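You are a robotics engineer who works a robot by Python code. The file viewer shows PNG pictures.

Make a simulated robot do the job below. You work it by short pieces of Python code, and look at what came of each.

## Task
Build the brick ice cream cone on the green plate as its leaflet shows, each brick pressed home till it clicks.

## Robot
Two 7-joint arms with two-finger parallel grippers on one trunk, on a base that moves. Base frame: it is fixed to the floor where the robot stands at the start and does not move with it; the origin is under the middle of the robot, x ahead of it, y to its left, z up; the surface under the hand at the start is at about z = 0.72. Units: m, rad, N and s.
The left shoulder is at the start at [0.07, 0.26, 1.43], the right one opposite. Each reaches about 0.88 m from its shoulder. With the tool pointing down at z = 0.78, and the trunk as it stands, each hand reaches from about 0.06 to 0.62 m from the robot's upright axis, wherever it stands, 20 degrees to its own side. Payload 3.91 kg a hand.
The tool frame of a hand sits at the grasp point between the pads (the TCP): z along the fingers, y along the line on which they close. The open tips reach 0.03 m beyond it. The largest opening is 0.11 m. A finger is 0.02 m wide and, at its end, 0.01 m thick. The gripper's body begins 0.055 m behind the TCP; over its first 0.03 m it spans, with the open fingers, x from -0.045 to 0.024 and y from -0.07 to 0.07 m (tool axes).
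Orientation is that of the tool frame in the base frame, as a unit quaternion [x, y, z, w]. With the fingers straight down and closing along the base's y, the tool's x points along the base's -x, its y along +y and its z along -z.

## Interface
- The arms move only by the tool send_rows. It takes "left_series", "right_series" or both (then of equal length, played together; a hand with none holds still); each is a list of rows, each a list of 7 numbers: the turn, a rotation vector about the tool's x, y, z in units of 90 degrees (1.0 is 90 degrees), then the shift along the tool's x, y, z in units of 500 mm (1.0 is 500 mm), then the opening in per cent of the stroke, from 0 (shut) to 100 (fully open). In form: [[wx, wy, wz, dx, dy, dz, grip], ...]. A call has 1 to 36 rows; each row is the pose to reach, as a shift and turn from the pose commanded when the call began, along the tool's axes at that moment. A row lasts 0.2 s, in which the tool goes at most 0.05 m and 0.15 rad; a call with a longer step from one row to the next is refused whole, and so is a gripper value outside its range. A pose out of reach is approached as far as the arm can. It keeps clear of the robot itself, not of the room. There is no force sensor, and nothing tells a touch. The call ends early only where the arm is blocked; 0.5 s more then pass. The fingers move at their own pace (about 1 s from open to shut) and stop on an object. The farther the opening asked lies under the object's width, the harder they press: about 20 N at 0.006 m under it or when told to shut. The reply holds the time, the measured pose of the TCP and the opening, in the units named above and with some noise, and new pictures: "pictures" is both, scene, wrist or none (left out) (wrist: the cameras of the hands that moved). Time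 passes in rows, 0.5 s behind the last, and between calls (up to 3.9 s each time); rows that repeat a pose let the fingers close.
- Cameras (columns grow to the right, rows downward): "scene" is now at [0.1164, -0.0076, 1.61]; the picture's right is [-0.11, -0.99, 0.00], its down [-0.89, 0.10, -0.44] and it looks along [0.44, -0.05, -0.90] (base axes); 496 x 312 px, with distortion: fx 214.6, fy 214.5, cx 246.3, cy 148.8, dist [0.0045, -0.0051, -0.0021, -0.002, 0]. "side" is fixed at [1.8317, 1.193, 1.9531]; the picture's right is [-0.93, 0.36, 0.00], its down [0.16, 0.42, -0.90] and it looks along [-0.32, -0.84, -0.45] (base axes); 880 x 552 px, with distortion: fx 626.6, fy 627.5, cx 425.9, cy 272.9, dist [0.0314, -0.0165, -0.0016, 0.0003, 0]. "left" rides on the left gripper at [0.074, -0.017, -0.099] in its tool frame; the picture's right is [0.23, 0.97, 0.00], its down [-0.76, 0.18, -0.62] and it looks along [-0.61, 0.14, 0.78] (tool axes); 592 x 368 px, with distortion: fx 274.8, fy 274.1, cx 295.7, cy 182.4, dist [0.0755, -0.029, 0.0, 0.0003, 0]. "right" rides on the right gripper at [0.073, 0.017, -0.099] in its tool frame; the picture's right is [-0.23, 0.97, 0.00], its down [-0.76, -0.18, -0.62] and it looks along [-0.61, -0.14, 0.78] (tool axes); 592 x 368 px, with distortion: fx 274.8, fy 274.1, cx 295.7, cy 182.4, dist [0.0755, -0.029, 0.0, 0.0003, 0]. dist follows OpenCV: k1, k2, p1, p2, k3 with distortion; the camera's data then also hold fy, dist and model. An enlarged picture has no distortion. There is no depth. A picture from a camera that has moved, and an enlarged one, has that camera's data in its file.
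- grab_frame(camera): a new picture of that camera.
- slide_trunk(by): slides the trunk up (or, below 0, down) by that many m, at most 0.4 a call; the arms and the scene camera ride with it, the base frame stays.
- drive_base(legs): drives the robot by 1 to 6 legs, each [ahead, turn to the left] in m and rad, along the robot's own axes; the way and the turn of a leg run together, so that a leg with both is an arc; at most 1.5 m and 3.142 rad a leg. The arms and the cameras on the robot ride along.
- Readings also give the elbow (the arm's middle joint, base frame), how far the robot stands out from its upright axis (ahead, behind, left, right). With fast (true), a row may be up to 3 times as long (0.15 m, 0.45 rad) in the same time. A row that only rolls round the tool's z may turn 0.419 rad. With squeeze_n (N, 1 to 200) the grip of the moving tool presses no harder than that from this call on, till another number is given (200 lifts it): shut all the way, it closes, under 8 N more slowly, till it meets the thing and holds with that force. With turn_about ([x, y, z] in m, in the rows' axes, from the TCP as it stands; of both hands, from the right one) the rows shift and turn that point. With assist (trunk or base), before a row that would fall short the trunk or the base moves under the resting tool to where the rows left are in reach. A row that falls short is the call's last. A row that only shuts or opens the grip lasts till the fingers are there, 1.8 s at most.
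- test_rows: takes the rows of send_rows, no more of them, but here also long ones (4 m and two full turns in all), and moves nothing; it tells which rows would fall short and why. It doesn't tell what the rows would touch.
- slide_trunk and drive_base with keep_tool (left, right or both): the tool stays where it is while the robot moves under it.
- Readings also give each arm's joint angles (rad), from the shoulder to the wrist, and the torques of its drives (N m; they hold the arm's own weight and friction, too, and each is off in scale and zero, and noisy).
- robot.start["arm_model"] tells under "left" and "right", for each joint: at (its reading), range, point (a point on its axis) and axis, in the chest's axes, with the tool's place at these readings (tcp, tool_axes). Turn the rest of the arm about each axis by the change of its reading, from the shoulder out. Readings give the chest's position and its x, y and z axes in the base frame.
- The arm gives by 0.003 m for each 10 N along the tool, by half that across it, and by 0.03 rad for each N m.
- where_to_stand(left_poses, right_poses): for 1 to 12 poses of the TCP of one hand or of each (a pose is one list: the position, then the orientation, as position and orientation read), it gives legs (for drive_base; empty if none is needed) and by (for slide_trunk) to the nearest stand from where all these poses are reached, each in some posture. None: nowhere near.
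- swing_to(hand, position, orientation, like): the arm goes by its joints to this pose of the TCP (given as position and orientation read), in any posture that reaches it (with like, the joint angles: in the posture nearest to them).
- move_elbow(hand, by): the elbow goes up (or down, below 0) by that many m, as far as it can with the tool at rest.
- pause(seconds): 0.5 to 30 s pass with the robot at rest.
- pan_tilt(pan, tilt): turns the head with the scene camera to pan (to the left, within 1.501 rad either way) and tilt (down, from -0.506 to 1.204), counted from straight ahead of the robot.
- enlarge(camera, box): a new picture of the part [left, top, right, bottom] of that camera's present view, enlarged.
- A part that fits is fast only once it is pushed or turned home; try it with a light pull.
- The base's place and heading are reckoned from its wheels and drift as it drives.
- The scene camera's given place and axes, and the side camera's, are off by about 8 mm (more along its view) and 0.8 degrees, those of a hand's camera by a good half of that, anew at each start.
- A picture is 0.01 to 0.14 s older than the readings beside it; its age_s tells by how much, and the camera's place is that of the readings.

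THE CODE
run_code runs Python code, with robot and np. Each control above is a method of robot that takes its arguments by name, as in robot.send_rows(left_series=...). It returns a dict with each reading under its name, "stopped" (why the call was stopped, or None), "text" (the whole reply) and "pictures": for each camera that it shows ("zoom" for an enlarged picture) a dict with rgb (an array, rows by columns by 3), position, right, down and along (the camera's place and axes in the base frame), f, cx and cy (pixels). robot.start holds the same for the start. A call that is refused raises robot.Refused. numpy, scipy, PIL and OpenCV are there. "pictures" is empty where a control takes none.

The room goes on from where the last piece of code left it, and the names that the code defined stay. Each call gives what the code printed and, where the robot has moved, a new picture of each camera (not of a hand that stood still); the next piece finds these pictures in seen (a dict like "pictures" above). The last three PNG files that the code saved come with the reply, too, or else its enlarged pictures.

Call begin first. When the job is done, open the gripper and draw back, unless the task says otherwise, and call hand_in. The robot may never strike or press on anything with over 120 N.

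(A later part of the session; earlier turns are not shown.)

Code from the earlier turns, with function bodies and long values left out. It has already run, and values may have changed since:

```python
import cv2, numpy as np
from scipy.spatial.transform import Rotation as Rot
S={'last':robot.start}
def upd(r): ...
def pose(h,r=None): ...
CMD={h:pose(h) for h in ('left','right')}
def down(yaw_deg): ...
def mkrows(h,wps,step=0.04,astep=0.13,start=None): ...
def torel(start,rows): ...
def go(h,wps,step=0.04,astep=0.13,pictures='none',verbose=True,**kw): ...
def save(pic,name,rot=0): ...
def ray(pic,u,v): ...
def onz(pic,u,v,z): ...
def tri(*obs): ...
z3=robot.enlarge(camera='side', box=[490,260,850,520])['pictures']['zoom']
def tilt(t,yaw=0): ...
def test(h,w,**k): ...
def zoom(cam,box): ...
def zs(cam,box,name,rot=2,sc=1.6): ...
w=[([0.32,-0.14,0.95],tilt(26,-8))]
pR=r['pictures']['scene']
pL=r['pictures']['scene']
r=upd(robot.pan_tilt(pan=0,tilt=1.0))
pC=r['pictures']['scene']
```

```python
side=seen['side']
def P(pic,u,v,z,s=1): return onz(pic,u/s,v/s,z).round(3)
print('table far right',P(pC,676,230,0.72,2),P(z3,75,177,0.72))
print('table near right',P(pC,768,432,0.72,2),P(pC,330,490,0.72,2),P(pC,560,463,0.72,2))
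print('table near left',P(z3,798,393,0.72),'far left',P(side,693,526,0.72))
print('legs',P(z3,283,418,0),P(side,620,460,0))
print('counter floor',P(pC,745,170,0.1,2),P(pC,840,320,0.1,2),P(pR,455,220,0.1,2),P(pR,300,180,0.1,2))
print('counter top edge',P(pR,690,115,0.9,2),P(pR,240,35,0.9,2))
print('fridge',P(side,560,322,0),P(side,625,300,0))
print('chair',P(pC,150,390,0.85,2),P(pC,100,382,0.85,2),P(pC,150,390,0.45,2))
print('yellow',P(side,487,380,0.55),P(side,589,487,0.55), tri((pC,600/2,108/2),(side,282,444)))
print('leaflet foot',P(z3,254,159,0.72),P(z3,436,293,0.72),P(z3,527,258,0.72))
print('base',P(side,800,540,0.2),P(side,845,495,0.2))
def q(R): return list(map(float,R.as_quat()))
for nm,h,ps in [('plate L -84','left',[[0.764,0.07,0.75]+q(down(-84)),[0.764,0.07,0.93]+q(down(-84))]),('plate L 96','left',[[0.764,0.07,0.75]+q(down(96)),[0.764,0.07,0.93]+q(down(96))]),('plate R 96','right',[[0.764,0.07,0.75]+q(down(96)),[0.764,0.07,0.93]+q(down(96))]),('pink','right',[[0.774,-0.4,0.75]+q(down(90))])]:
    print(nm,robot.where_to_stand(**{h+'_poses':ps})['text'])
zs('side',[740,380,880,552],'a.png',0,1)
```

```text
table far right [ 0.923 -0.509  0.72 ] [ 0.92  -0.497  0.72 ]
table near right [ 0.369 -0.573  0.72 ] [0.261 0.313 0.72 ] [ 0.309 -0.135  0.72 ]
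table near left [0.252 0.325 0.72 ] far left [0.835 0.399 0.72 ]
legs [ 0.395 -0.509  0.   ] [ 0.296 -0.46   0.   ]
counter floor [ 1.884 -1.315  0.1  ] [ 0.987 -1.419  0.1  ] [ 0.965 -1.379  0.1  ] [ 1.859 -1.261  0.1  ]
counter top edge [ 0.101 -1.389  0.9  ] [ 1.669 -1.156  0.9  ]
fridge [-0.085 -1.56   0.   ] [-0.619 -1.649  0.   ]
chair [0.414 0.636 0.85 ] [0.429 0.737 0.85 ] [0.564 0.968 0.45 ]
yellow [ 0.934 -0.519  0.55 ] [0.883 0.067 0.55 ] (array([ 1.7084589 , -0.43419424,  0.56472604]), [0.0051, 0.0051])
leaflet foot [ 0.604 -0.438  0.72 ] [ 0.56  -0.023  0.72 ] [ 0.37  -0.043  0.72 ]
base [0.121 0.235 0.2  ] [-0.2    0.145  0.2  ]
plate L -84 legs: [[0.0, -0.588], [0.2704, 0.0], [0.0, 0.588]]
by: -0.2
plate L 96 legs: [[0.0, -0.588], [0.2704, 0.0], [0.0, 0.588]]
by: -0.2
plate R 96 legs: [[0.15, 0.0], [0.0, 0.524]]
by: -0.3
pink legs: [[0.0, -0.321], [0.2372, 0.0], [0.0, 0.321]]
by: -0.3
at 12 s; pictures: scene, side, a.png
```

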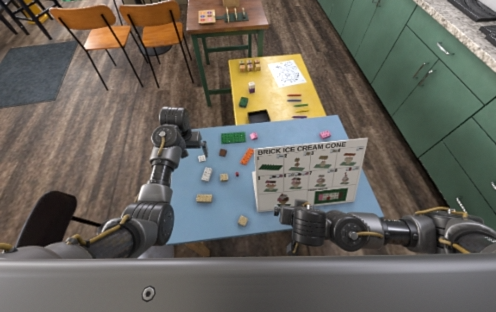

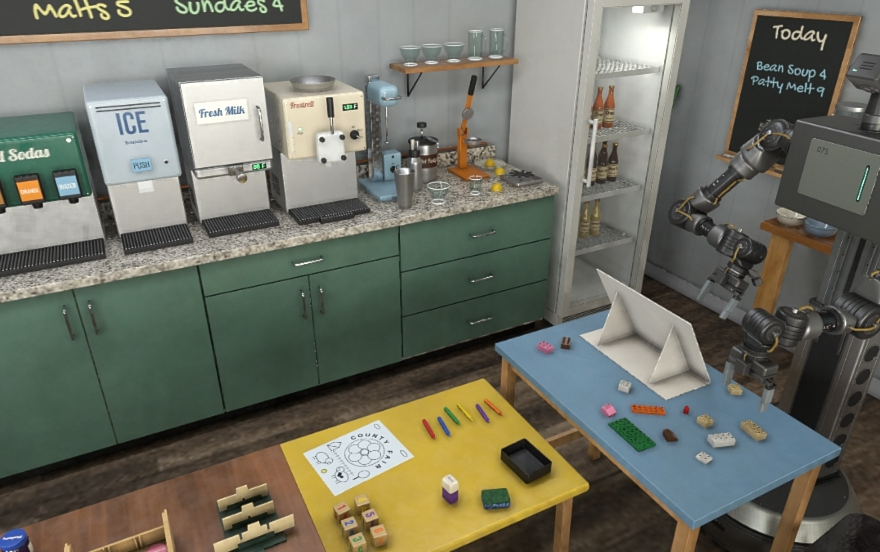

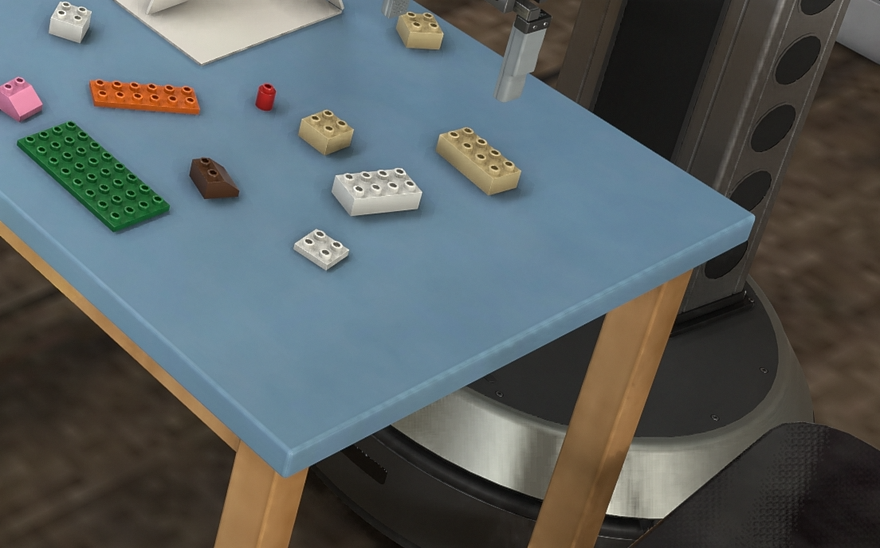

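```python
AM=robot.start['arm_model']
def fk(h,qs,r=None,chest=None):
    m=AM[h]; R=np.eye(3); t=np.zeros(3); pts=[]
    for i in range(7):
        p=np.array(m['point'][i]); a=np.array(m['axis'][i]); a=a/np.linalg.norm(a)
        pts.append(R@p+t)
        Ri=Rot.from_rotvec(a*(qs[i]-m['at'][i])).as_matrix()
        t=R@(p-Ri@p)+t; R=R@Ri
    tcp=R@np.array(m['tcp'])+t; Rt=R@np.array(m['tool_axes']).T
    if chest is None:
        r=r or S['last']; chest=(np.array(r['chest position']),np.array(r['chest axes']).T)
    c,C=chest
    return C@tcp+c, Rot.from_matrix(C@Rt), np.array([C@p+c for p in pts])
r=S['last']
print(fk('right',r['right_joint angles'])[0],r['right_position'])
za=zoom('side',[740,380,880,552])
for z in (0.2,0.25,0.3): print(z,P(za,673,322,z),P(za,748,292,z),P(za,630,437,z),P(za,778,350,z),P(za,470,382,z))
w=[([0.24,-0.28,0.93],tilt(15)),([0.12,-0.42,0.85],tilt(0)),([0.0,-0.45,0.72],tilt(0))]
if test('right',w):
    r=go('right',w,pictures='scene'); print(r['text'])
zs('side',[660,80,880,552],'a.png',0,1.5)
```

```text
[ 0.31998108 -0.14412744  0.95228023] [0.3196, -0.1426, 0.9526]
0.2 [-0.16   0.057  0.2  ] [-0.286  0.053  0.2  ] [0.033 0.166 0.2  ] [-0.235  0.133  0.2  ] [0.135 0.043 0.2  ]
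0.25 [-0.103  0.09   0.25 ] [-0.225  0.086  0.25 ] [0.084 0.195 0.25 ] [-0.176  0.163  0.25 ] [0.183 0.076 0.25 ]
0.3 [-0.046  0.122  0.3  ] [-0.165  0.118  0.3  ] [0.135 0.225 0.3  ] [-0.117  0.193  0.3  ] [0.232 0.109 0.3  ]
right hand would fall short: row 12, 13, 14, 15, 16 (row 12: the arm would meet the robot's body; short by 0.036 m and 0.0 rad; another posture of the arm reaches the last pose; with assist the robot looks for a place from which the rows are in reach)
at 12 s; pictures: scene, side, a.png
```

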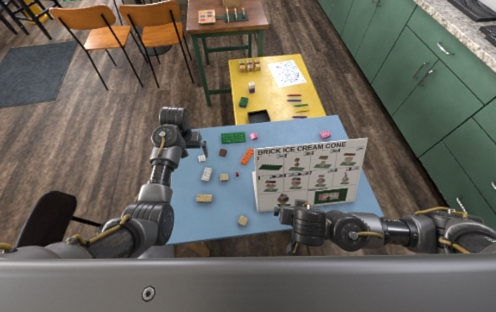

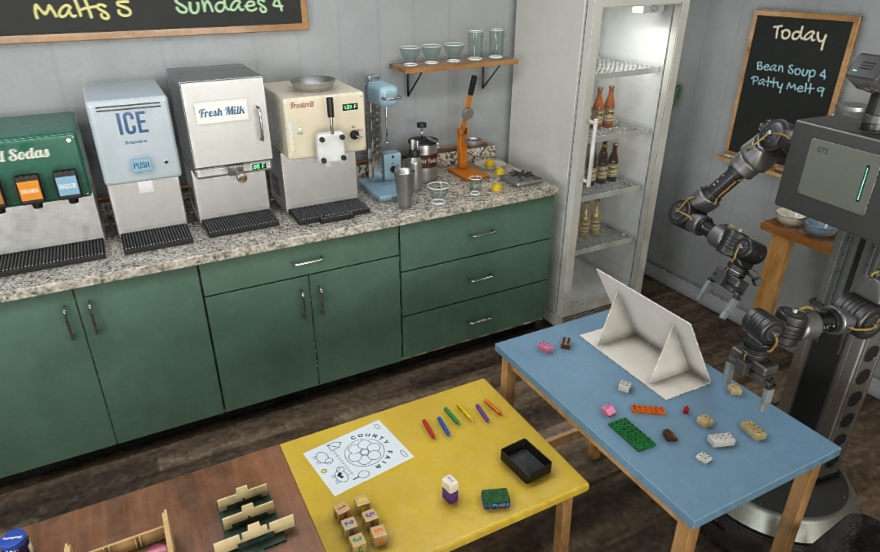

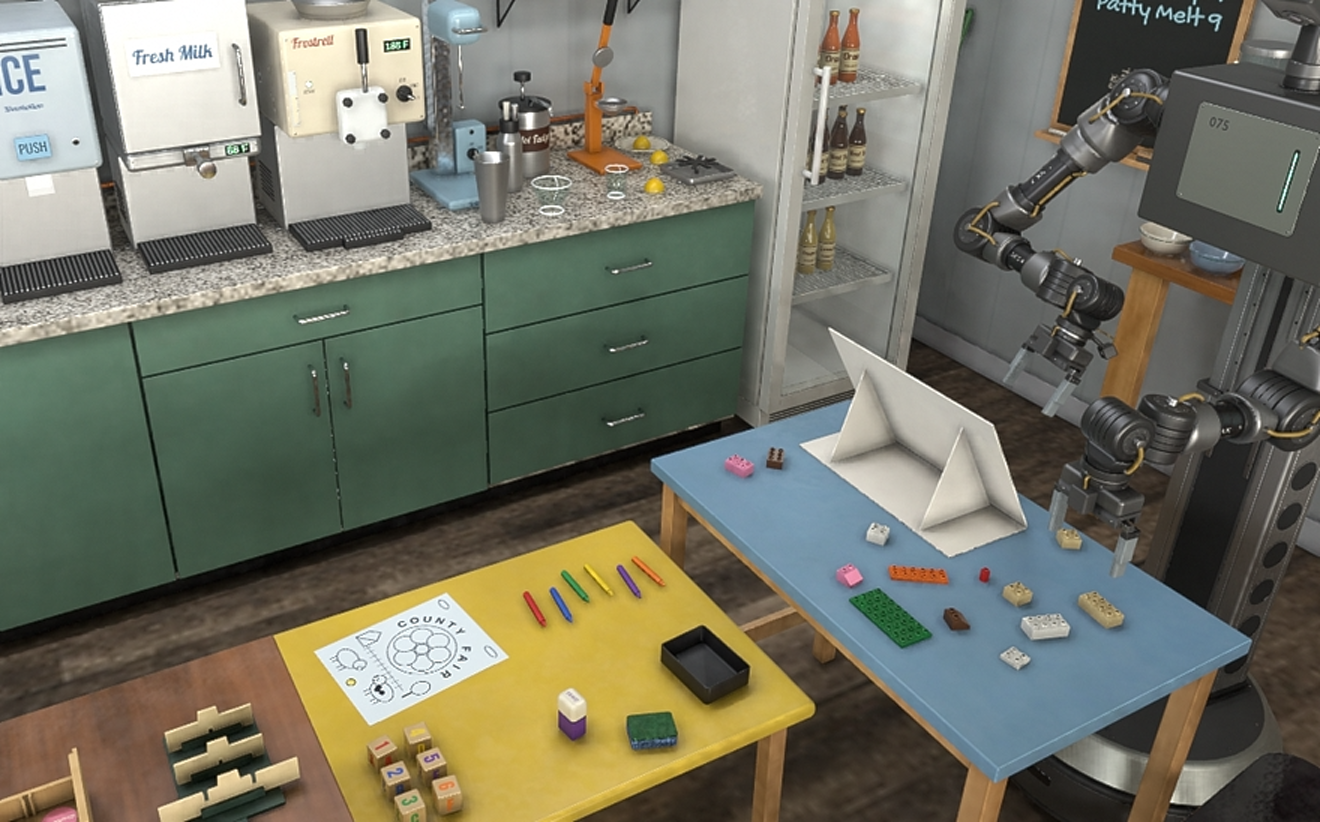

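```python
def sync(h):
    CMD[h]=pose(h)
def swing(h,p,R,like=None):
    kw={} if like is None else {'like':[float(x) for x in like]}
    r=upd(robot.swing_to(hand=h,position=[float(x) for x in p],orientation=q(R),**kw))
    CMD[h]=(np.array(p,float),R)
    print(h,'swing',r['stopped'],r[h+'_position'],r[h+'_joint angles'],r['time']); return r
w=[([0.24,-0.28,0.93],tilt(15)),([0.16,-0.38,0.88],tilt(5))]
if test('right',w):
    r=go('right',w); print(r['right_joint angles'])
    qh=[-0.45,0.22,0,0.9,0,-0.45,0]
    p,R,pts=fk('right',qh); print(p,R.as_matrix().round(2),pts.round(2))
    r=swing('right',p,R,qh); print(r['text'])
```

```text
every row is in reach
right at [ 0.1611 -0.3819  0.879 ] err mm [ 1.1 -1.9 -1. ] rot err deg [ 0.35 -0.16 -0.21] w 0.1099 t 15.2
[-0.419, -0.147, 0.368, 2.105, 1.367, -1.632, -1.752]
[ 0.04926471 -0.42827956  0.61039533] [[-1.   -0.09  0.01]
 [-0.09  0.98 -0.2 ]
 [ 0.01 -0.2  -0.98]] [[ 0.07 -0.19  1.43]
 [ 0.07 -0.26  1.43]
 [ 0.02 -0.29  1.33]
 [-0.06 -0.34  1.08]
 [ 0.01 -0.38  0.87]
 [ 0.05 -0.39  0.8 ]
 [ 0.05 -0.4   0.74]]
right swing None [0.0497, -0.4263, 0.6103] [-0.45, 0.215, 0.012, 0.904, 0.002, -0.452, -0.016] 17.6
time: 17.6
left_position: [0.5624, 0.2283, 0.9332]
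left_orientation: [0.0, 1.0, -0.001, 0.0]
left_width: 0.1101
left_joint angles: [0.421, -0.03, -0.038, 1.333, -0.061, -1.756, 0.108]
left_joint torques: [19.44, -0.82, 0.34, 6.71, 0.01, -0.25, -0.01]
left_elbow: [0.252, 0.247, 1.0942]
right_position: [0.0497, -0.4263, 0.6103]
right_orientation: [-0.05, 0.994, -0.1, 0.0]
right_width: 0.1099
right_joint angles: [-0.45, 0.215, 0.012, 0.904, 0.002, -0.452, -0.016]
right_joint torques: [-4.26, 5.51, 1.53, 3.43, 0.34, 0.04, 0.0]
right_elbow: [-0.0632, -0.3439, 1.0838]
trunk travel left (down, up): [-0.94, 0.0]
robot x, y, heading: [0.0024, 0.0001, 0.0]
stands out: [0.607, 0.284, 0.323, 0.498]
chest position: [0.0012, -0.0009, 1.4299]
chest axes: [[1.0, 0.0, -0.0002], [0.0, 1.0, 0.0001], [0.0002, -0.0001, 1.0]]
head pan, tilt: [-0.002, 1.0]
at 18 s; pictures: scene, right, side
```

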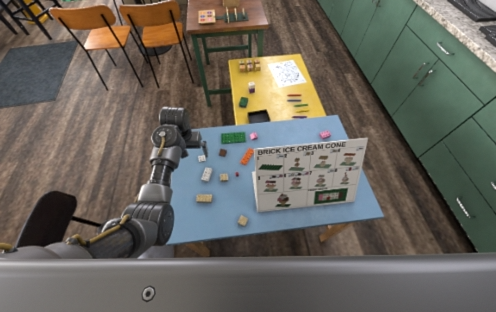

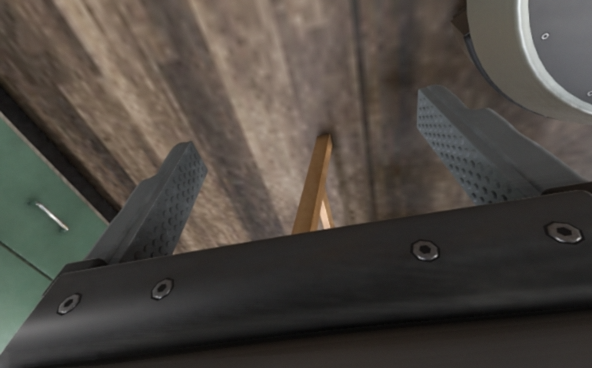

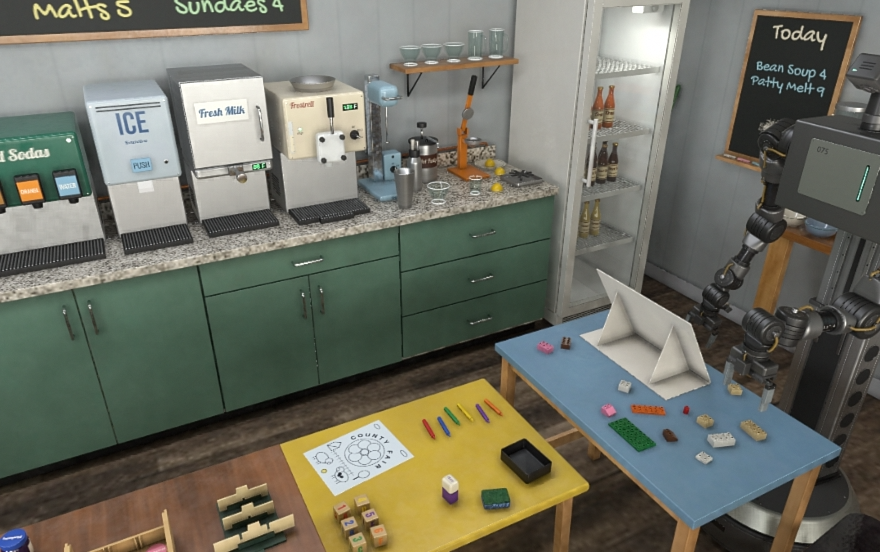

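```python
from scipy.optimize import least_squares
LEAF=np.array([[0.372,-0.042,0.72],[0.526,-0.026,0.987],[0.571,-0.436,0.987],[0.418,-0.455,0.72]])
def leafpts():
    a=np.linspace(0,1,22)[:,None,None];b=np.linspace(0,1,32)[None,:,None]
    return ((LEAF[0]*(1-a)+LEAF[1]*a)*(1-b)+(LEAF[3]*(1-a)+LEAF[2]*a)*b).reshape(-1,3)
LP=leafpts()
def segd(a,b,Pn):
    d=b-a;t=np.clip((Pn-a)@d/(d@d),0,1);return np.linalg.norm(Pn-a-t[:,None]*d,axis=1).min()
def clear(h,qs,chest=None):
    p,R,pts=fk(h,qs,chest=chest)
    cam=p+R.apply([0.074,-0.017 if h=='left' else 0.017,-0.099])
    return dict(up=segd(pts[1],pts[3],LP)-0.06,fore=segd(pts[3],pts[5],LP)-0.06,wrist=segd(pts[5],p+R.apply([0,0,-0.1]),LP)-0.07,
      palm=segd(p+R.apply([-.01,-0.06,-0.07]),p+R.apply([-.01,0.06,-0.07]),LP)-0.04,cam=np.linalg.norm(LP-cam,axis=1).min()-0.035,
      fing=min(segd(p+R.apply([0,s,-0.05]),p+R.apply([0,s,0.03]),LP) for s in (-.06,.06))-0.012)
def chestat(x,y,hd,z=1.43): return (np.array([x,y,z]),Rot.from_euler('z',hd,degrees=True).as_matrix())
def ik(h,p,R,q0,chest=None,q3=None):
    lo,hi=np.array(AM[h]['range']).T; q0=np.clip(q0,lo+1e-3,hi-1e-3)
    def f(x):
        a,b,_=fk(h,x,chest=chest)
        e=[a-p,0.3*(b*R.inv()).as_rotvec(),0.002*(x-q0)]
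        if q3 is not None: e.append([0.02*(x[2]-q3)])
        return np.concatenate(e)
    s=least_squares(f,q0,bounds=(lo,hi),max_nfev=60); return s.x,np.linalg.norm(s.fun[:6])
q0=np.array(S['last']['left_joint angles'])
for base in [(0.2,-0.06,-15,1.43),(0.2,-0.06,-15,1.36)]:
  ch=chestat(*base);print(base)
  for nm,p,y in [('plate',[.764,.07,.75],-90),('plate',[.764,.07,.75],90),('plateH',[.764,.07,.93],-90),('plateH',[.764,.07,.93],90),('tan',[.342,.019,.75],-30),('tan24',[.436,.183,.75],-90),('red',[.552,.044,.75],-90),('orange',[.64,-0.01,.75],-30),('white',[.653,-.113,.75],-90)]:
    x,e=ik('left',np.array(p),down(y),q0,ch,q3=-0.3); c=clear('left',x,ch)
    print(nm,y,x.round(2),round(e,4),fk('left',x,chest=ch)[2][3].round(2),min(c,key=c.get),round(min(c.values()),3))
```

```text
(0.2, -0.06, -15, 1.43)
plate -90 [ 0.46  0.17 -0.3   0.68 -0.56 -1.03 -0.62] 0.0001 [0.54 0.18 1.11] fore 0.137
plate 90 [ 0.45  0.15 -0.25  0.7  -0.51 -1.06  2.45] 0.0001 [0.53 0.17 1.1 ] fore 0.133
plateH -90 [ 0.32  0.1  -0.25  1.49  0.68 -1.84 -1.76] 0.0001 [0.48 0.16 1.08] fore 0.138
plateH 90 [ 0.33  0.11 -0.3   1.48  0.8  -1.85  1.3 ] 0.0 [0.49 0.17 1.08] fore 0.141
tan -30 [-0.62 -0.24 -0.31  1.62  0.67 -0.95 -0.71] 0.0001 [0.13 0.13 1.12] wrist 0.037
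tan24 -90 [-0.47  0.43 -0.3   1.7  -0.46 -1.06 -0.42] 0.0 [0.25 0.35 1.11] wrist 0.147
red -90 [-0.14  0.13 -0.33  1.47 -0.3  -1.29 -0.68] 0.0001 [0.32 0.22 1.05] wrist 0.015
orange -30 [ 0.1  -0.   -0.3   1.19 -0.09 -1.29  0.12] 0.0 [0.4  0.15 1.06] fore 0.016
white -90 [ 0.28 -0.22 -0.35  0.85  0.28 -1.17 -1.17] 0.0001 [0.43 0.05 1.09] fore -0.029
(0.2, -0.06, -15, 1.36)
plate -90 [ 0.46  0.25 -0.29  0.96 -1.06 -1.17 -0.13] 0.0 [0.54 0.21 1.04] fore 0.147
plate 90 [ 0.3  -0.04  0.02  1.15  0.36 -1.44  1.47] 0.0008 [0.47 0.12 1.01] fore 0.076
plateH -90 [ 0.32  0.06 -0.08  1.69  0.19 -2.01 -1.43] 0.0057 [0.48 0.15 1.01] fore 0.11
plateH 90 [ 0.32  0.07 -0.09  1.69  0.21 -2.01  1.71] 0.0058 [0.48 0.16 1.01] fore 0.11
tan -30 [-0.14  0.39 -1.01  1.9  -0.92 -1.46  1.71] 0.0062 [0.33 0.3  1.  ] wrist 0.035
tan24 -90 [-0.45  0.56 -0.3   1.95 -0.95 -1.16  0.14] 0.0001 [0.27 0.39 1.05] wrist 0.147
red -90 [-0.22  0.06 -0.26  1.75 -0.04 -1.53 -1.01] 0.0002 [0.29 0.2  0.98] wrist 0.015
orange -30 [ 0.04 -0.01 -0.29  1.49  0.04 -1.53 -0.02] 0.0 [0.38 0.15 0.98] fore 0.019
white -90 [ 0.26 -0.07 -0.44  1.2  -0.45 -1.46 -0.43] 0.0003 [0.45 0.1  1.  ] fore -0.026
at 18 s; pictures: none, as the robot has not moved
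```

```python
CMD['left']=(pose('left')[0],down(0))
def info(h='left'):
    r=S['last']; c=clear(h,r[h+'_joint angles']); k=min(c,key=c.get)
    print('  q',r[h+'_joint angles'],'elbow',r[h+'_elbow'],'clear',k,round(c[k],3),'base',r['robot x, y, heading'],'chest z',r['chest position'][2])
def drive(legs,**kw):
    r0=S['last']; r=upd(robot.drive_base(legs=legs,**kw))
    print('drive',r['stopped'],r['robot x, y, heading'],r['time'])
    for h in ('left','right'): sync(h)
    return r
w=[([0.42,0.32,0.88],down(0))]
if test('left',w):
    r=go('left',w); info()
    r=drive([[0,-0.28],[0.205,0]]); info(); print(r['text'])
```

```text
every row is in reach
left at [0.418  0.3202 0.8812] err mm [-2.   0.2  1.2] rot err deg [-0.11  0.    0.  ] w 0.1101 t 19.2
  q [0.031, -0.012, 0.216, 1.703, -0.112, -1.731, -0.106] elbow [0.1115, 0.2609, 1.051] clear palm 0.258 base [0.0024, 0.0001, 0.0] chest z 1.4283
drive None [0.1985, -0.0588, -0.289] 21.9
  q [0.03, -0.01, 0.216, 1.703, -0.112, -1.731, -0.106] elbow [0.3834, 0.164, 1.0542] clear fore 0.129 base [0.1985, -0.0588, -0.289] chest z 1.4302
time: 21.9
left_position: [0.6897, 0.133, 0.8814]
left_orientation: [0.143, 0.99, 0.0, 0.002]
left_width: 0.1101
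left_joint angles: [0.03, -0.01, 0.216, 1.703, -0.112, -1.731, -0.106]
left_joint torques: [11.17, 1.44, 0.57, 7.2, -0.03, -0.14, -0.06]
left_elbow: [0.3834, 0.164, 1.0542]
right_position: [0.1257, -0.4827, 0.6106]
right_orientation: [0.096, 0.99, -0.098, -0.014]
right_width: 0.1099
right_joint angles: [-0.449, 0.215, 0.016, 0.904, 0.0, -0.457, -0.014]
right_joint torques: [-3.62, 5.7, 1.07, 2.99, 0.46, 0.24, -0.07]
right_elbow: [0.0448, -0.3671, 1.0852]
trunk travel left (down, up): [-0.94, 0.0]
robot x, y, heading: [0.1985, -0.0588, -0.289]
stands out: [0.459, 0.284, 0.391, 0.499]
chest position: [0.1976, -0.0583, 1.4302]
chest axes: [[0.9588, -0.284, 0.0024], [0.284, 0.9588, 0.0001], [-0.0023, 0.0006, 1.0]]
head pan, tilt: [-0.002, 1.0]
at 22 s; pictures: scene, right, left, side
```

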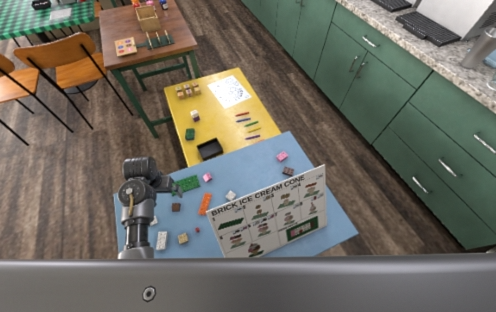

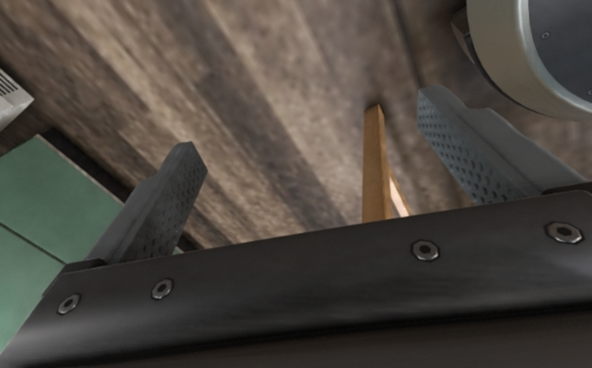

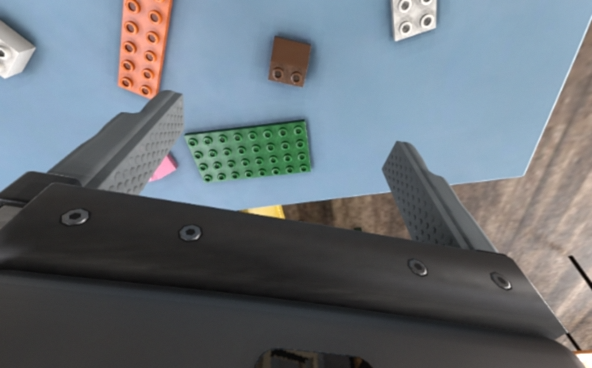

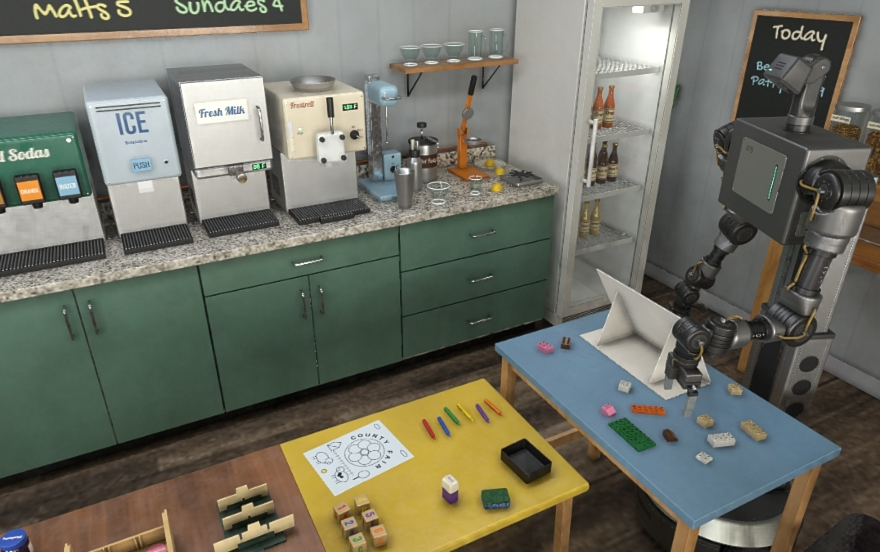

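```python
r=go('left',[([0.755,0.085,0.82],down(-16))],pictures='wrist'); info()
for i in range(4):
    r=upd(robot.pause(seconds=0.5))
    g=robot.grab_frame(camera='left'); pc=g['pictures']['left']
    Rc=np.array([pc['right'],pc['down'],pc['along']]).T
    p,R=pose('left')
    print(r['left_position'],r['left_orientation'],pc['position'],pc['along'],pc['right'],R.inv().apply(pc['position']-p).round(4), g.get('left_position'))
print(R.as_matrix().T@Rc)
z=zoom('left',[170,30,400,173]); print({k:v for k,v in z.items() if k!='rgb'})
```

```text
left at [0.7578 0.0828 0.8197] err mm [ 2.8 -2.2 -0.3] rot err deg [0.16 0.32 0.02] w 0.1101 t 23.0
  q [0.243, 0.028, 0.079, 1.234, -0.066, -1.482, -0.009] elbow [0.4605, 0.1501, 1.0673] clear fore 0.109 base [0.1984, -0.0588, -0.289] chest z 1.4295
[0.7576, 0.0827, 0.8199] [0.139, 0.99, 0.0, -0.002] [0.6821 0.0867 0.9201] [ 0.6197 -0.0319 -0.7841] [ 5.080e-02  9.987e-01 -6.000e-04] [ 0.0741 -0.017  -0.0999] None
[0.7575, 0.0827, 0.82] [0.139, 0.99, 0.0, -0.002] [0.6819 0.0867 0.9201] [ 0.6198 -0.032  -0.7841] [ 5.080e-02  9.987e-01 -7.000e-04] [ 0.0742 -0.017  -0.0998] None
[0.7574, 0.0827, 0.82] [0.139, 0.99, 0.0, -0.002] [0.6819 0.0867 0.9202] [ 0.6198 -0.032  -0.7841] [ 5.080e-02  9.987e-01 -7.000e-04] [ 0.0741 -0.017  -0.0999] None
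[0.7574, 0.0827, 0.8201] [0.139, 0.99, 0.0, -0.002] [0.6819 0.0868 0.9202] [ 0.6199 -0.032  -0.784 ] [ 5.080e-02  9.987e-01 -7.000e-04] [ 0.0741 -0.0169 -0.0998] None
[[ 0.22618213 -0.76117875 -0.60784561]
 [ 0.97407564  0.17752298  0.14038044]
 [ 0.00105431 -0.62381976  0.78151971]]
{'position': array([0.6819, 0.0868, 0.9202]), 'right': array([ 5.080e-02,  9.987e-01, -7.000e-04]), 'down': array([ 0.7831, -0.0393,  0.6207]), 'along': array([ 0.6199, -0.032 , -0.784 ]), 'f': 716.0, 'cx': 322.9, 'cy': 393.8, 'age_s': 0.029}
at 25 s; pictures: scene, left, side, 063_zoom.png
```

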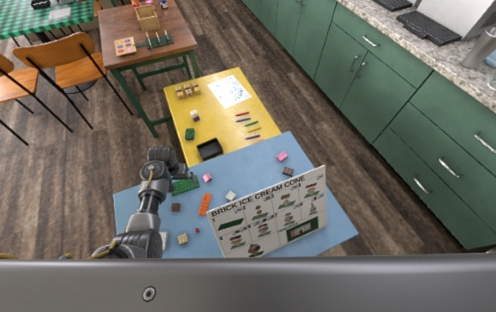

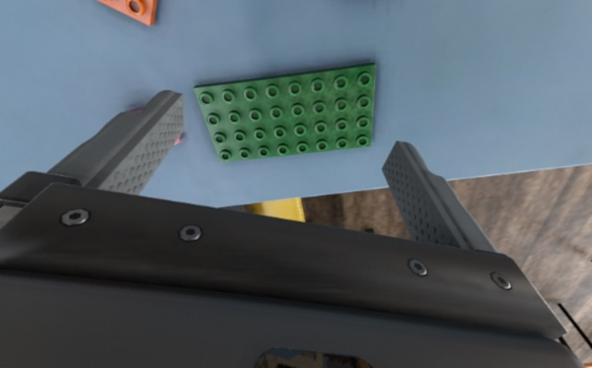

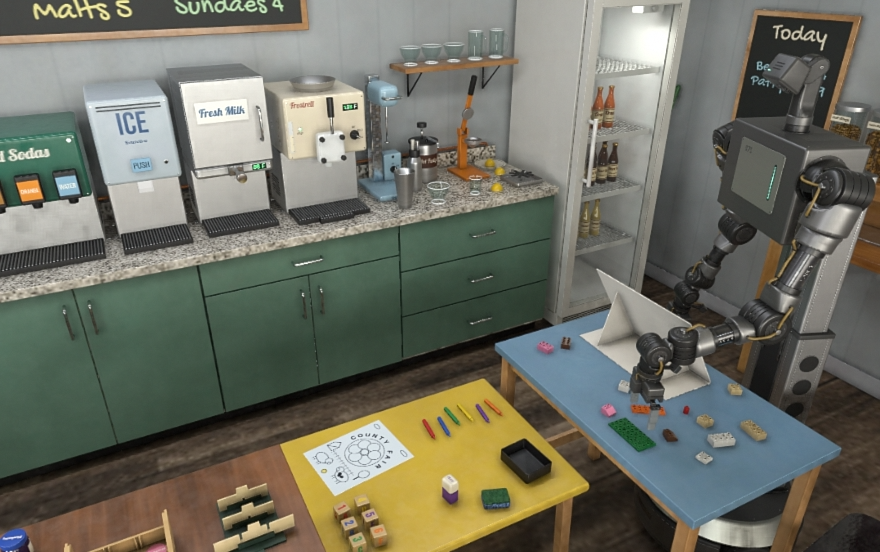

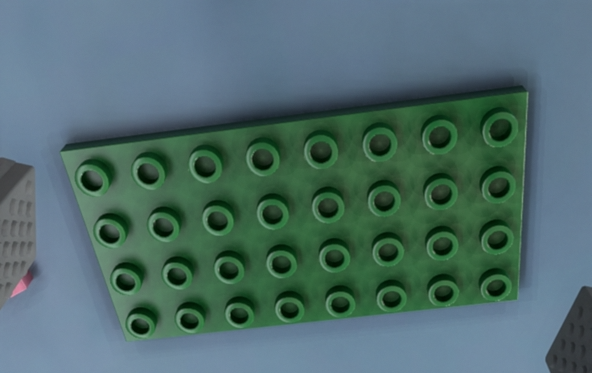

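```python
RM0=np.array([[0.2256,-0.7617,-0.6074],[0.9742,0.1764,0.1407],[0,-0.6235,0.7818]])
RM0=Rot.from_matrix(RM0).as_matrix()
TM0=np.array([0.0741,-0.017,-0.0997])
CAL={'R':RM0.copy(),'t':TM0.copy(),'f':1.0}
KL=np.array([[274.8,0,295.7],[0,274.1,182.4],[0,0,1]]);DL=np.array([0.0755,-0.029,0,0.0003,0])
def toolpose(pic):
    Rc=Rot.from_matrix(np.array([pic['right'],pic['down'],pic['along']]).T).as_matrix()
    Rt=Rc@RM0.T
    return np.array(pic['position'])-Rt@TM0, Rt
def campose(pic,cal=None):
    cal=cal or CAL; p,Rt=toolpose(pic)
    return p+Rt@cal['t'], Rt@cal['R']
def proj(pic,X,cal=None):
    cal=cal or CAL
    c,Rc=campose(pic,cal); Y=(np.asarray(X)-c)@Rc
    f=pic['f']*cal['f']
    return np.stack([f*Y[...,0]/Y[...,2]+pic['cx'],f*Y[...,1]/Y[...,2]+pic['cy']],-1)
def unproj(pic,u,v,z,cal=None):
    cal=cal or CAL
    c,Rc=campose(pic,cal); f=pic['f']*cal['f']; d=Rc@np.array([(u-pic['cx'])/f,(v-pic['cy'])/f,1]); return c+d*(z-c[2])/d[2]
def settle(t=0.5):
    return upd(robot.pause(seconds=t))
def mpose():
    pc=robot.grab_frame(camera='left')['pictures']['left']; p,Rt=toolpose(pc); return p,Rot.from_matrix(Rt)
def resync():
    CMD['left']=mpose()
def lookat(X,margin=12,minw=99):
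    p,R=mpose(); c=p+R.apply(CAL['t']); Rc=R.as_matrix()@CAL['R']
    Y=(np.asarray(X,float)-c)@Rc
    uv=cv2.projectPoints(Y.reshape(-1,1,3),np.zeros(3),np.zeros(3),KL,DL)[0].reshape(-1,2)
    lo,hi=uv.min(0)-margin,uv.max(0)+margin
    m=(lo+hi)/2; w=max(hi[0]-lo[0],(hi[1]-lo[1])*592/368,minw); w=min(w,590); hh=w*368/592
    m[0]=np.clip(m[0],w/2,592-w/2); m[1]=np.clip(m[1],hh/2,368-hh/2)
    return zoom('left',[m[0]-w/2,m[1]-hh/2,m[0]+w/2,m[1]+hh/2])
def Rz(a): return Rot.from_euler('z',a,degrees=True).as_matrix()
def boxpts(c,yaw,lx,ly,h0=0,h1=0):
    return np.array([np.array(c)+Rz(yaw)@np.array([sx*lx/2,sy*ly/2,zz]) for zz in (h0,h1) for sx,sy in ((-1,-1),(1,-1),(1,1),(-1,1))])
def ortho(pic,c,yaw,lx,ly,res=0.0001,R3=None):
    nx,ny=int(lx/res),int(ly/res)
    gx,gy=np.meshgrid((np.arange(nx)-(nx-1)/2)*res,-(np.arange(ny)-(ny-1)/2)*res)
    X=np.array(c)+np.stack([gx,gy,0*gx],-1)@(Rz(yaw) if R3 is None else R3).T
    uv=proj(pic,X).astype(np.float32)
    return cv2.remap(pic['rgb'],uv[...,0],uv[...,1],cv2.INTER_CUBIC)
cs=[unproj(z,*a,0.731) for a in [(93,179),(500,130),(496,289),(141,325)]]
print(np.round(cs,4),np.linalg.norm(cs[0]-cs[1])/7,np.linalg.norm(cs[2]-cs[1])/3)
pc0=np.mean(cs,0); d=cs[1]-cs[0]+cs[2]-cs[3]; py0=np.degrees(np.arctan2(d[1],d[0])); print(pc0,py0)
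views=[]
resync()
for (dx,zz,yw,tl) in [(0,.81,-16,0),(0,.80,-50,0),(0,.80,-85,0),(0,.87,-85,0),(0,.80,-120,0),(0,.83,-85,12),(0,.83,-85,-12),(0,.80,30,0),(0,.80,70,0),(0,.80,95,0),(0,.86,95,0),(0,.88,0,0),(0,.785,0,0)]:
    R=tilt(tl,yw); p=np.array([pc0[0],pc0[1],zz])-Rz(yw)@np.array([(zz-0.80)*0.1+tl*0.0015,0,0])
    w=[(p,R)]
    if not test('left',w): continue
    go('left',w); settle(); info()
    views.append(lookat(boxpts(pc0,py0,0.135,0.07)))
def sheet(ims,nc,name,sc=1):
    H=max(i.shape[0] for i in ims);W=max(i.shape[1] for i in ims);nr=-(-len(ims)//nc)
    o=np.zeros((H*nr,W*nc,3),np.uint8)
    for k,i in enumerate(ims): o[k//nc*H:k//nc*H+i.shape[0],k%nc*W:k%nc*W+i.shape[1]]=i
    save(cv2.resize(o,None,fx=sc,fy=sc,interpolation=cv2.INTER_AREA if sc<1 else cv2.INTER_CUBIC),name)
sheet([ortho(v,pc0,py0,0.15,0.085,0.0003) for v in views],3,'a.png')
```

```text
[[0.7538 0.0203 0.731 ]
 [0.7461 0.1297 0.731 ]
 [0.7938 0.1333 0.731 ]
 [0.8012 0.0236 0.731 ]] 0.015661017802907917 0.01593195989175096
[0.77373043 0.07671123 0.731     ] 93.92665327174926
every row is in reach
left at [0.7719 0.08   0.8081] err mm [-0.9  3.  -1.9] rot err deg [0.03 0.23 0.02] w 0.1101 t 25.8
  q [0.295, 0.033, 0.072, 1.117, -0.061, -1.417, -0.009] elbow [0.4804, 0.146, 1.0766] clear fore 0.111 base [0.1984, -0.0588, -0.289] chest z 1.4295
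every row is in reach
left at [0.7727 0.0788 0.7992] err mm [-1.   2.1 -0.8] rot err deg [-0.06  0.15 -0.16] w 0.1101 t 27.8
  q [0.312, 0.086, 0.037, 1.059, -0.344, -1.365, -0.311] elbow [0.4907, 0.1652, 1.0817] clear fore 0.121 base [0.1984, -0.0588, -0.289] chest z 1.4295
every row is in reach
left at [0.7711 0.0782 0.7979] err mm [-2.6  1.5 -2.1] rot err deg [ 0.08 -0.08 -0.38] w 0.1101 t 29.8
  q [0.351, 0.154, -0.037, 1.004, -0.625, -1.304, -0.611] elbow [0.5082, 0.183, 1.09] clear fore 0.137 base [0.1984, -0.0588, -0.289] chest z 1.4295
every row is in reach
left at [0.7696 0.0851 0.8687] err mm [-3.5  1.4 -1.3] rot err deg [ 0.   -0.   -0.22] w 0.1101 t 31.1
  q [0.314, 0.045, 0.251, 1.288, -0.846, -1.62, -0.607] elbow [0.4887, 0.1549, 1.0795] clear fore 0.127 base [0.1984, -0.0588, -0.289] chest z 1.4306
every row is in reach
left at [0.7729 0.0769 0.7984] err mm [-0.8  0.2 -1.6] rot err deg [ 0.26  0.02 -0.25] w 0.1101 t 33.1
  q [0.412, 0.222, -0.173, 0.929, -0.82, -1.203, -0.948] elbow [0.5349, 0.1979, 1.1034] clear fore 0.153 base [0.1984, -0.0588, -0.289] chest z 1.4292
every row is in reach
left at [0.7712 0.0987 0.8285] err mm [-0.7  1.1 -1.5] rot err deg [-0.11  0.13  0.12] w 0.1101 t 35.0
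  q [0.312, 0.099, 0.375, 1.112, -0.974, -1.344, -0.62] elbow [0.491, 0.1766, 1.0799] clear fore 0.151 base [0.1984, -0.0588, -0.289] chest z 1.4287
every row is in reach
left at [0.7736 0.0641 0.8279] err mm [-1.4  2.3 -2.1] rot err deg [0.27 0.05 0.06] w 0.1101 t 36.6
  q [0.412, 0.15, -0.215, 1.037, -0.609, -1.508, -0.459] elbow [0.5284, 0.1689, 1.0993] clear fore 0.126 base [0.1984, -0.0588, -0.289] chest z 1.4291
every row is in reach
left at [0.7718 0.0773 0.798 ] err mm [-1.9  0.6 -2. ] rot err deg [-0.06  0.22  0.02] w 0.1101 t 40.7
  q [0.318, -0.023, 0.093, 1.061, 0.246, -1.372, 0.485] elbow [0.4811, 0.1245, 1.0816] clear fore 0.096 base [0.1984, -0.0588, -0.289] chest z 1.4291
every row is in reach
left at [0.7714 0.0768 0.7979] err mm [-2.3  0.1 -2.1] rot err deg [ 0.03  0.16 -0.04] w 0.1101 t 42.7
  q [0.361, -0.091, 0.155, 1.011, 0.578, -1.318, 0.829] elbow [0.4886, 0.097, 1.0864] clear fore 0.083 base [0.1984, -0.0588, -0.289] chest z 1.4291
every row is in reach
left at [0.7726 0.0769 0.7987] err mm [-1.1  0.2 -1.3] rot err deg [ 0.25 -0.07 -0.06] w 0.1101 t 44.3
  q [0.407, -0.138, 0.236, 0.963, 0.763, -1.248, 1.042] elbow [0.498, 0.0779, 1.0963] clear fore 0.078 base [0.1984, -0.0588, -0.289] chest z 1.4291
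every row is in reach
left at [0.7756 0.0688 0.8573] err mm [ 1.3 -1.9 -2.7] rot err deg [ 0.25 -0.07 -0.06] w 0.1101 t 45.7
  q [0.387, -0.066, -0.028, 1.148, 1.026, -1.506, 0.97] elbow [0.4963, 0.0958, 1.0902] clear fore 0.095 base [0.1984, -0.0588, -0.289] chest z 1.4287
every row is in reach
left at [0.7618 0.0783 0.8786] err mm [-3.9  1.6 -1.4] rot err deg [-0.   -0.11 -0.46] w 0.1101 t 49.1
  q [0.246, 0.024, -0.014, 1.419, 0.298, -1.667, -0.005] elbow [0.4609, 0.1457, 1.0688] clear fore 0.113 base [0.1984, -0.0588, -0.289] chest z 1.4287
every row is in reach
left at [0.7751 0.0773 0.7866] err mm [-0.1  0.6  1.6] rot err deg [ 0.    0.   -0.23] w 0.1101 t 50.6
  q [0.33, -0.024, 0.106, 1.004, 0.23, -1.321, -0.031] elbow [0.485, 0.1242, 1.0812] clear fore 0.096 base [0.1984, -0.0588, -0.289] chest z 1.4287
at 51 s; pictures: scene, left, side, a.png
```

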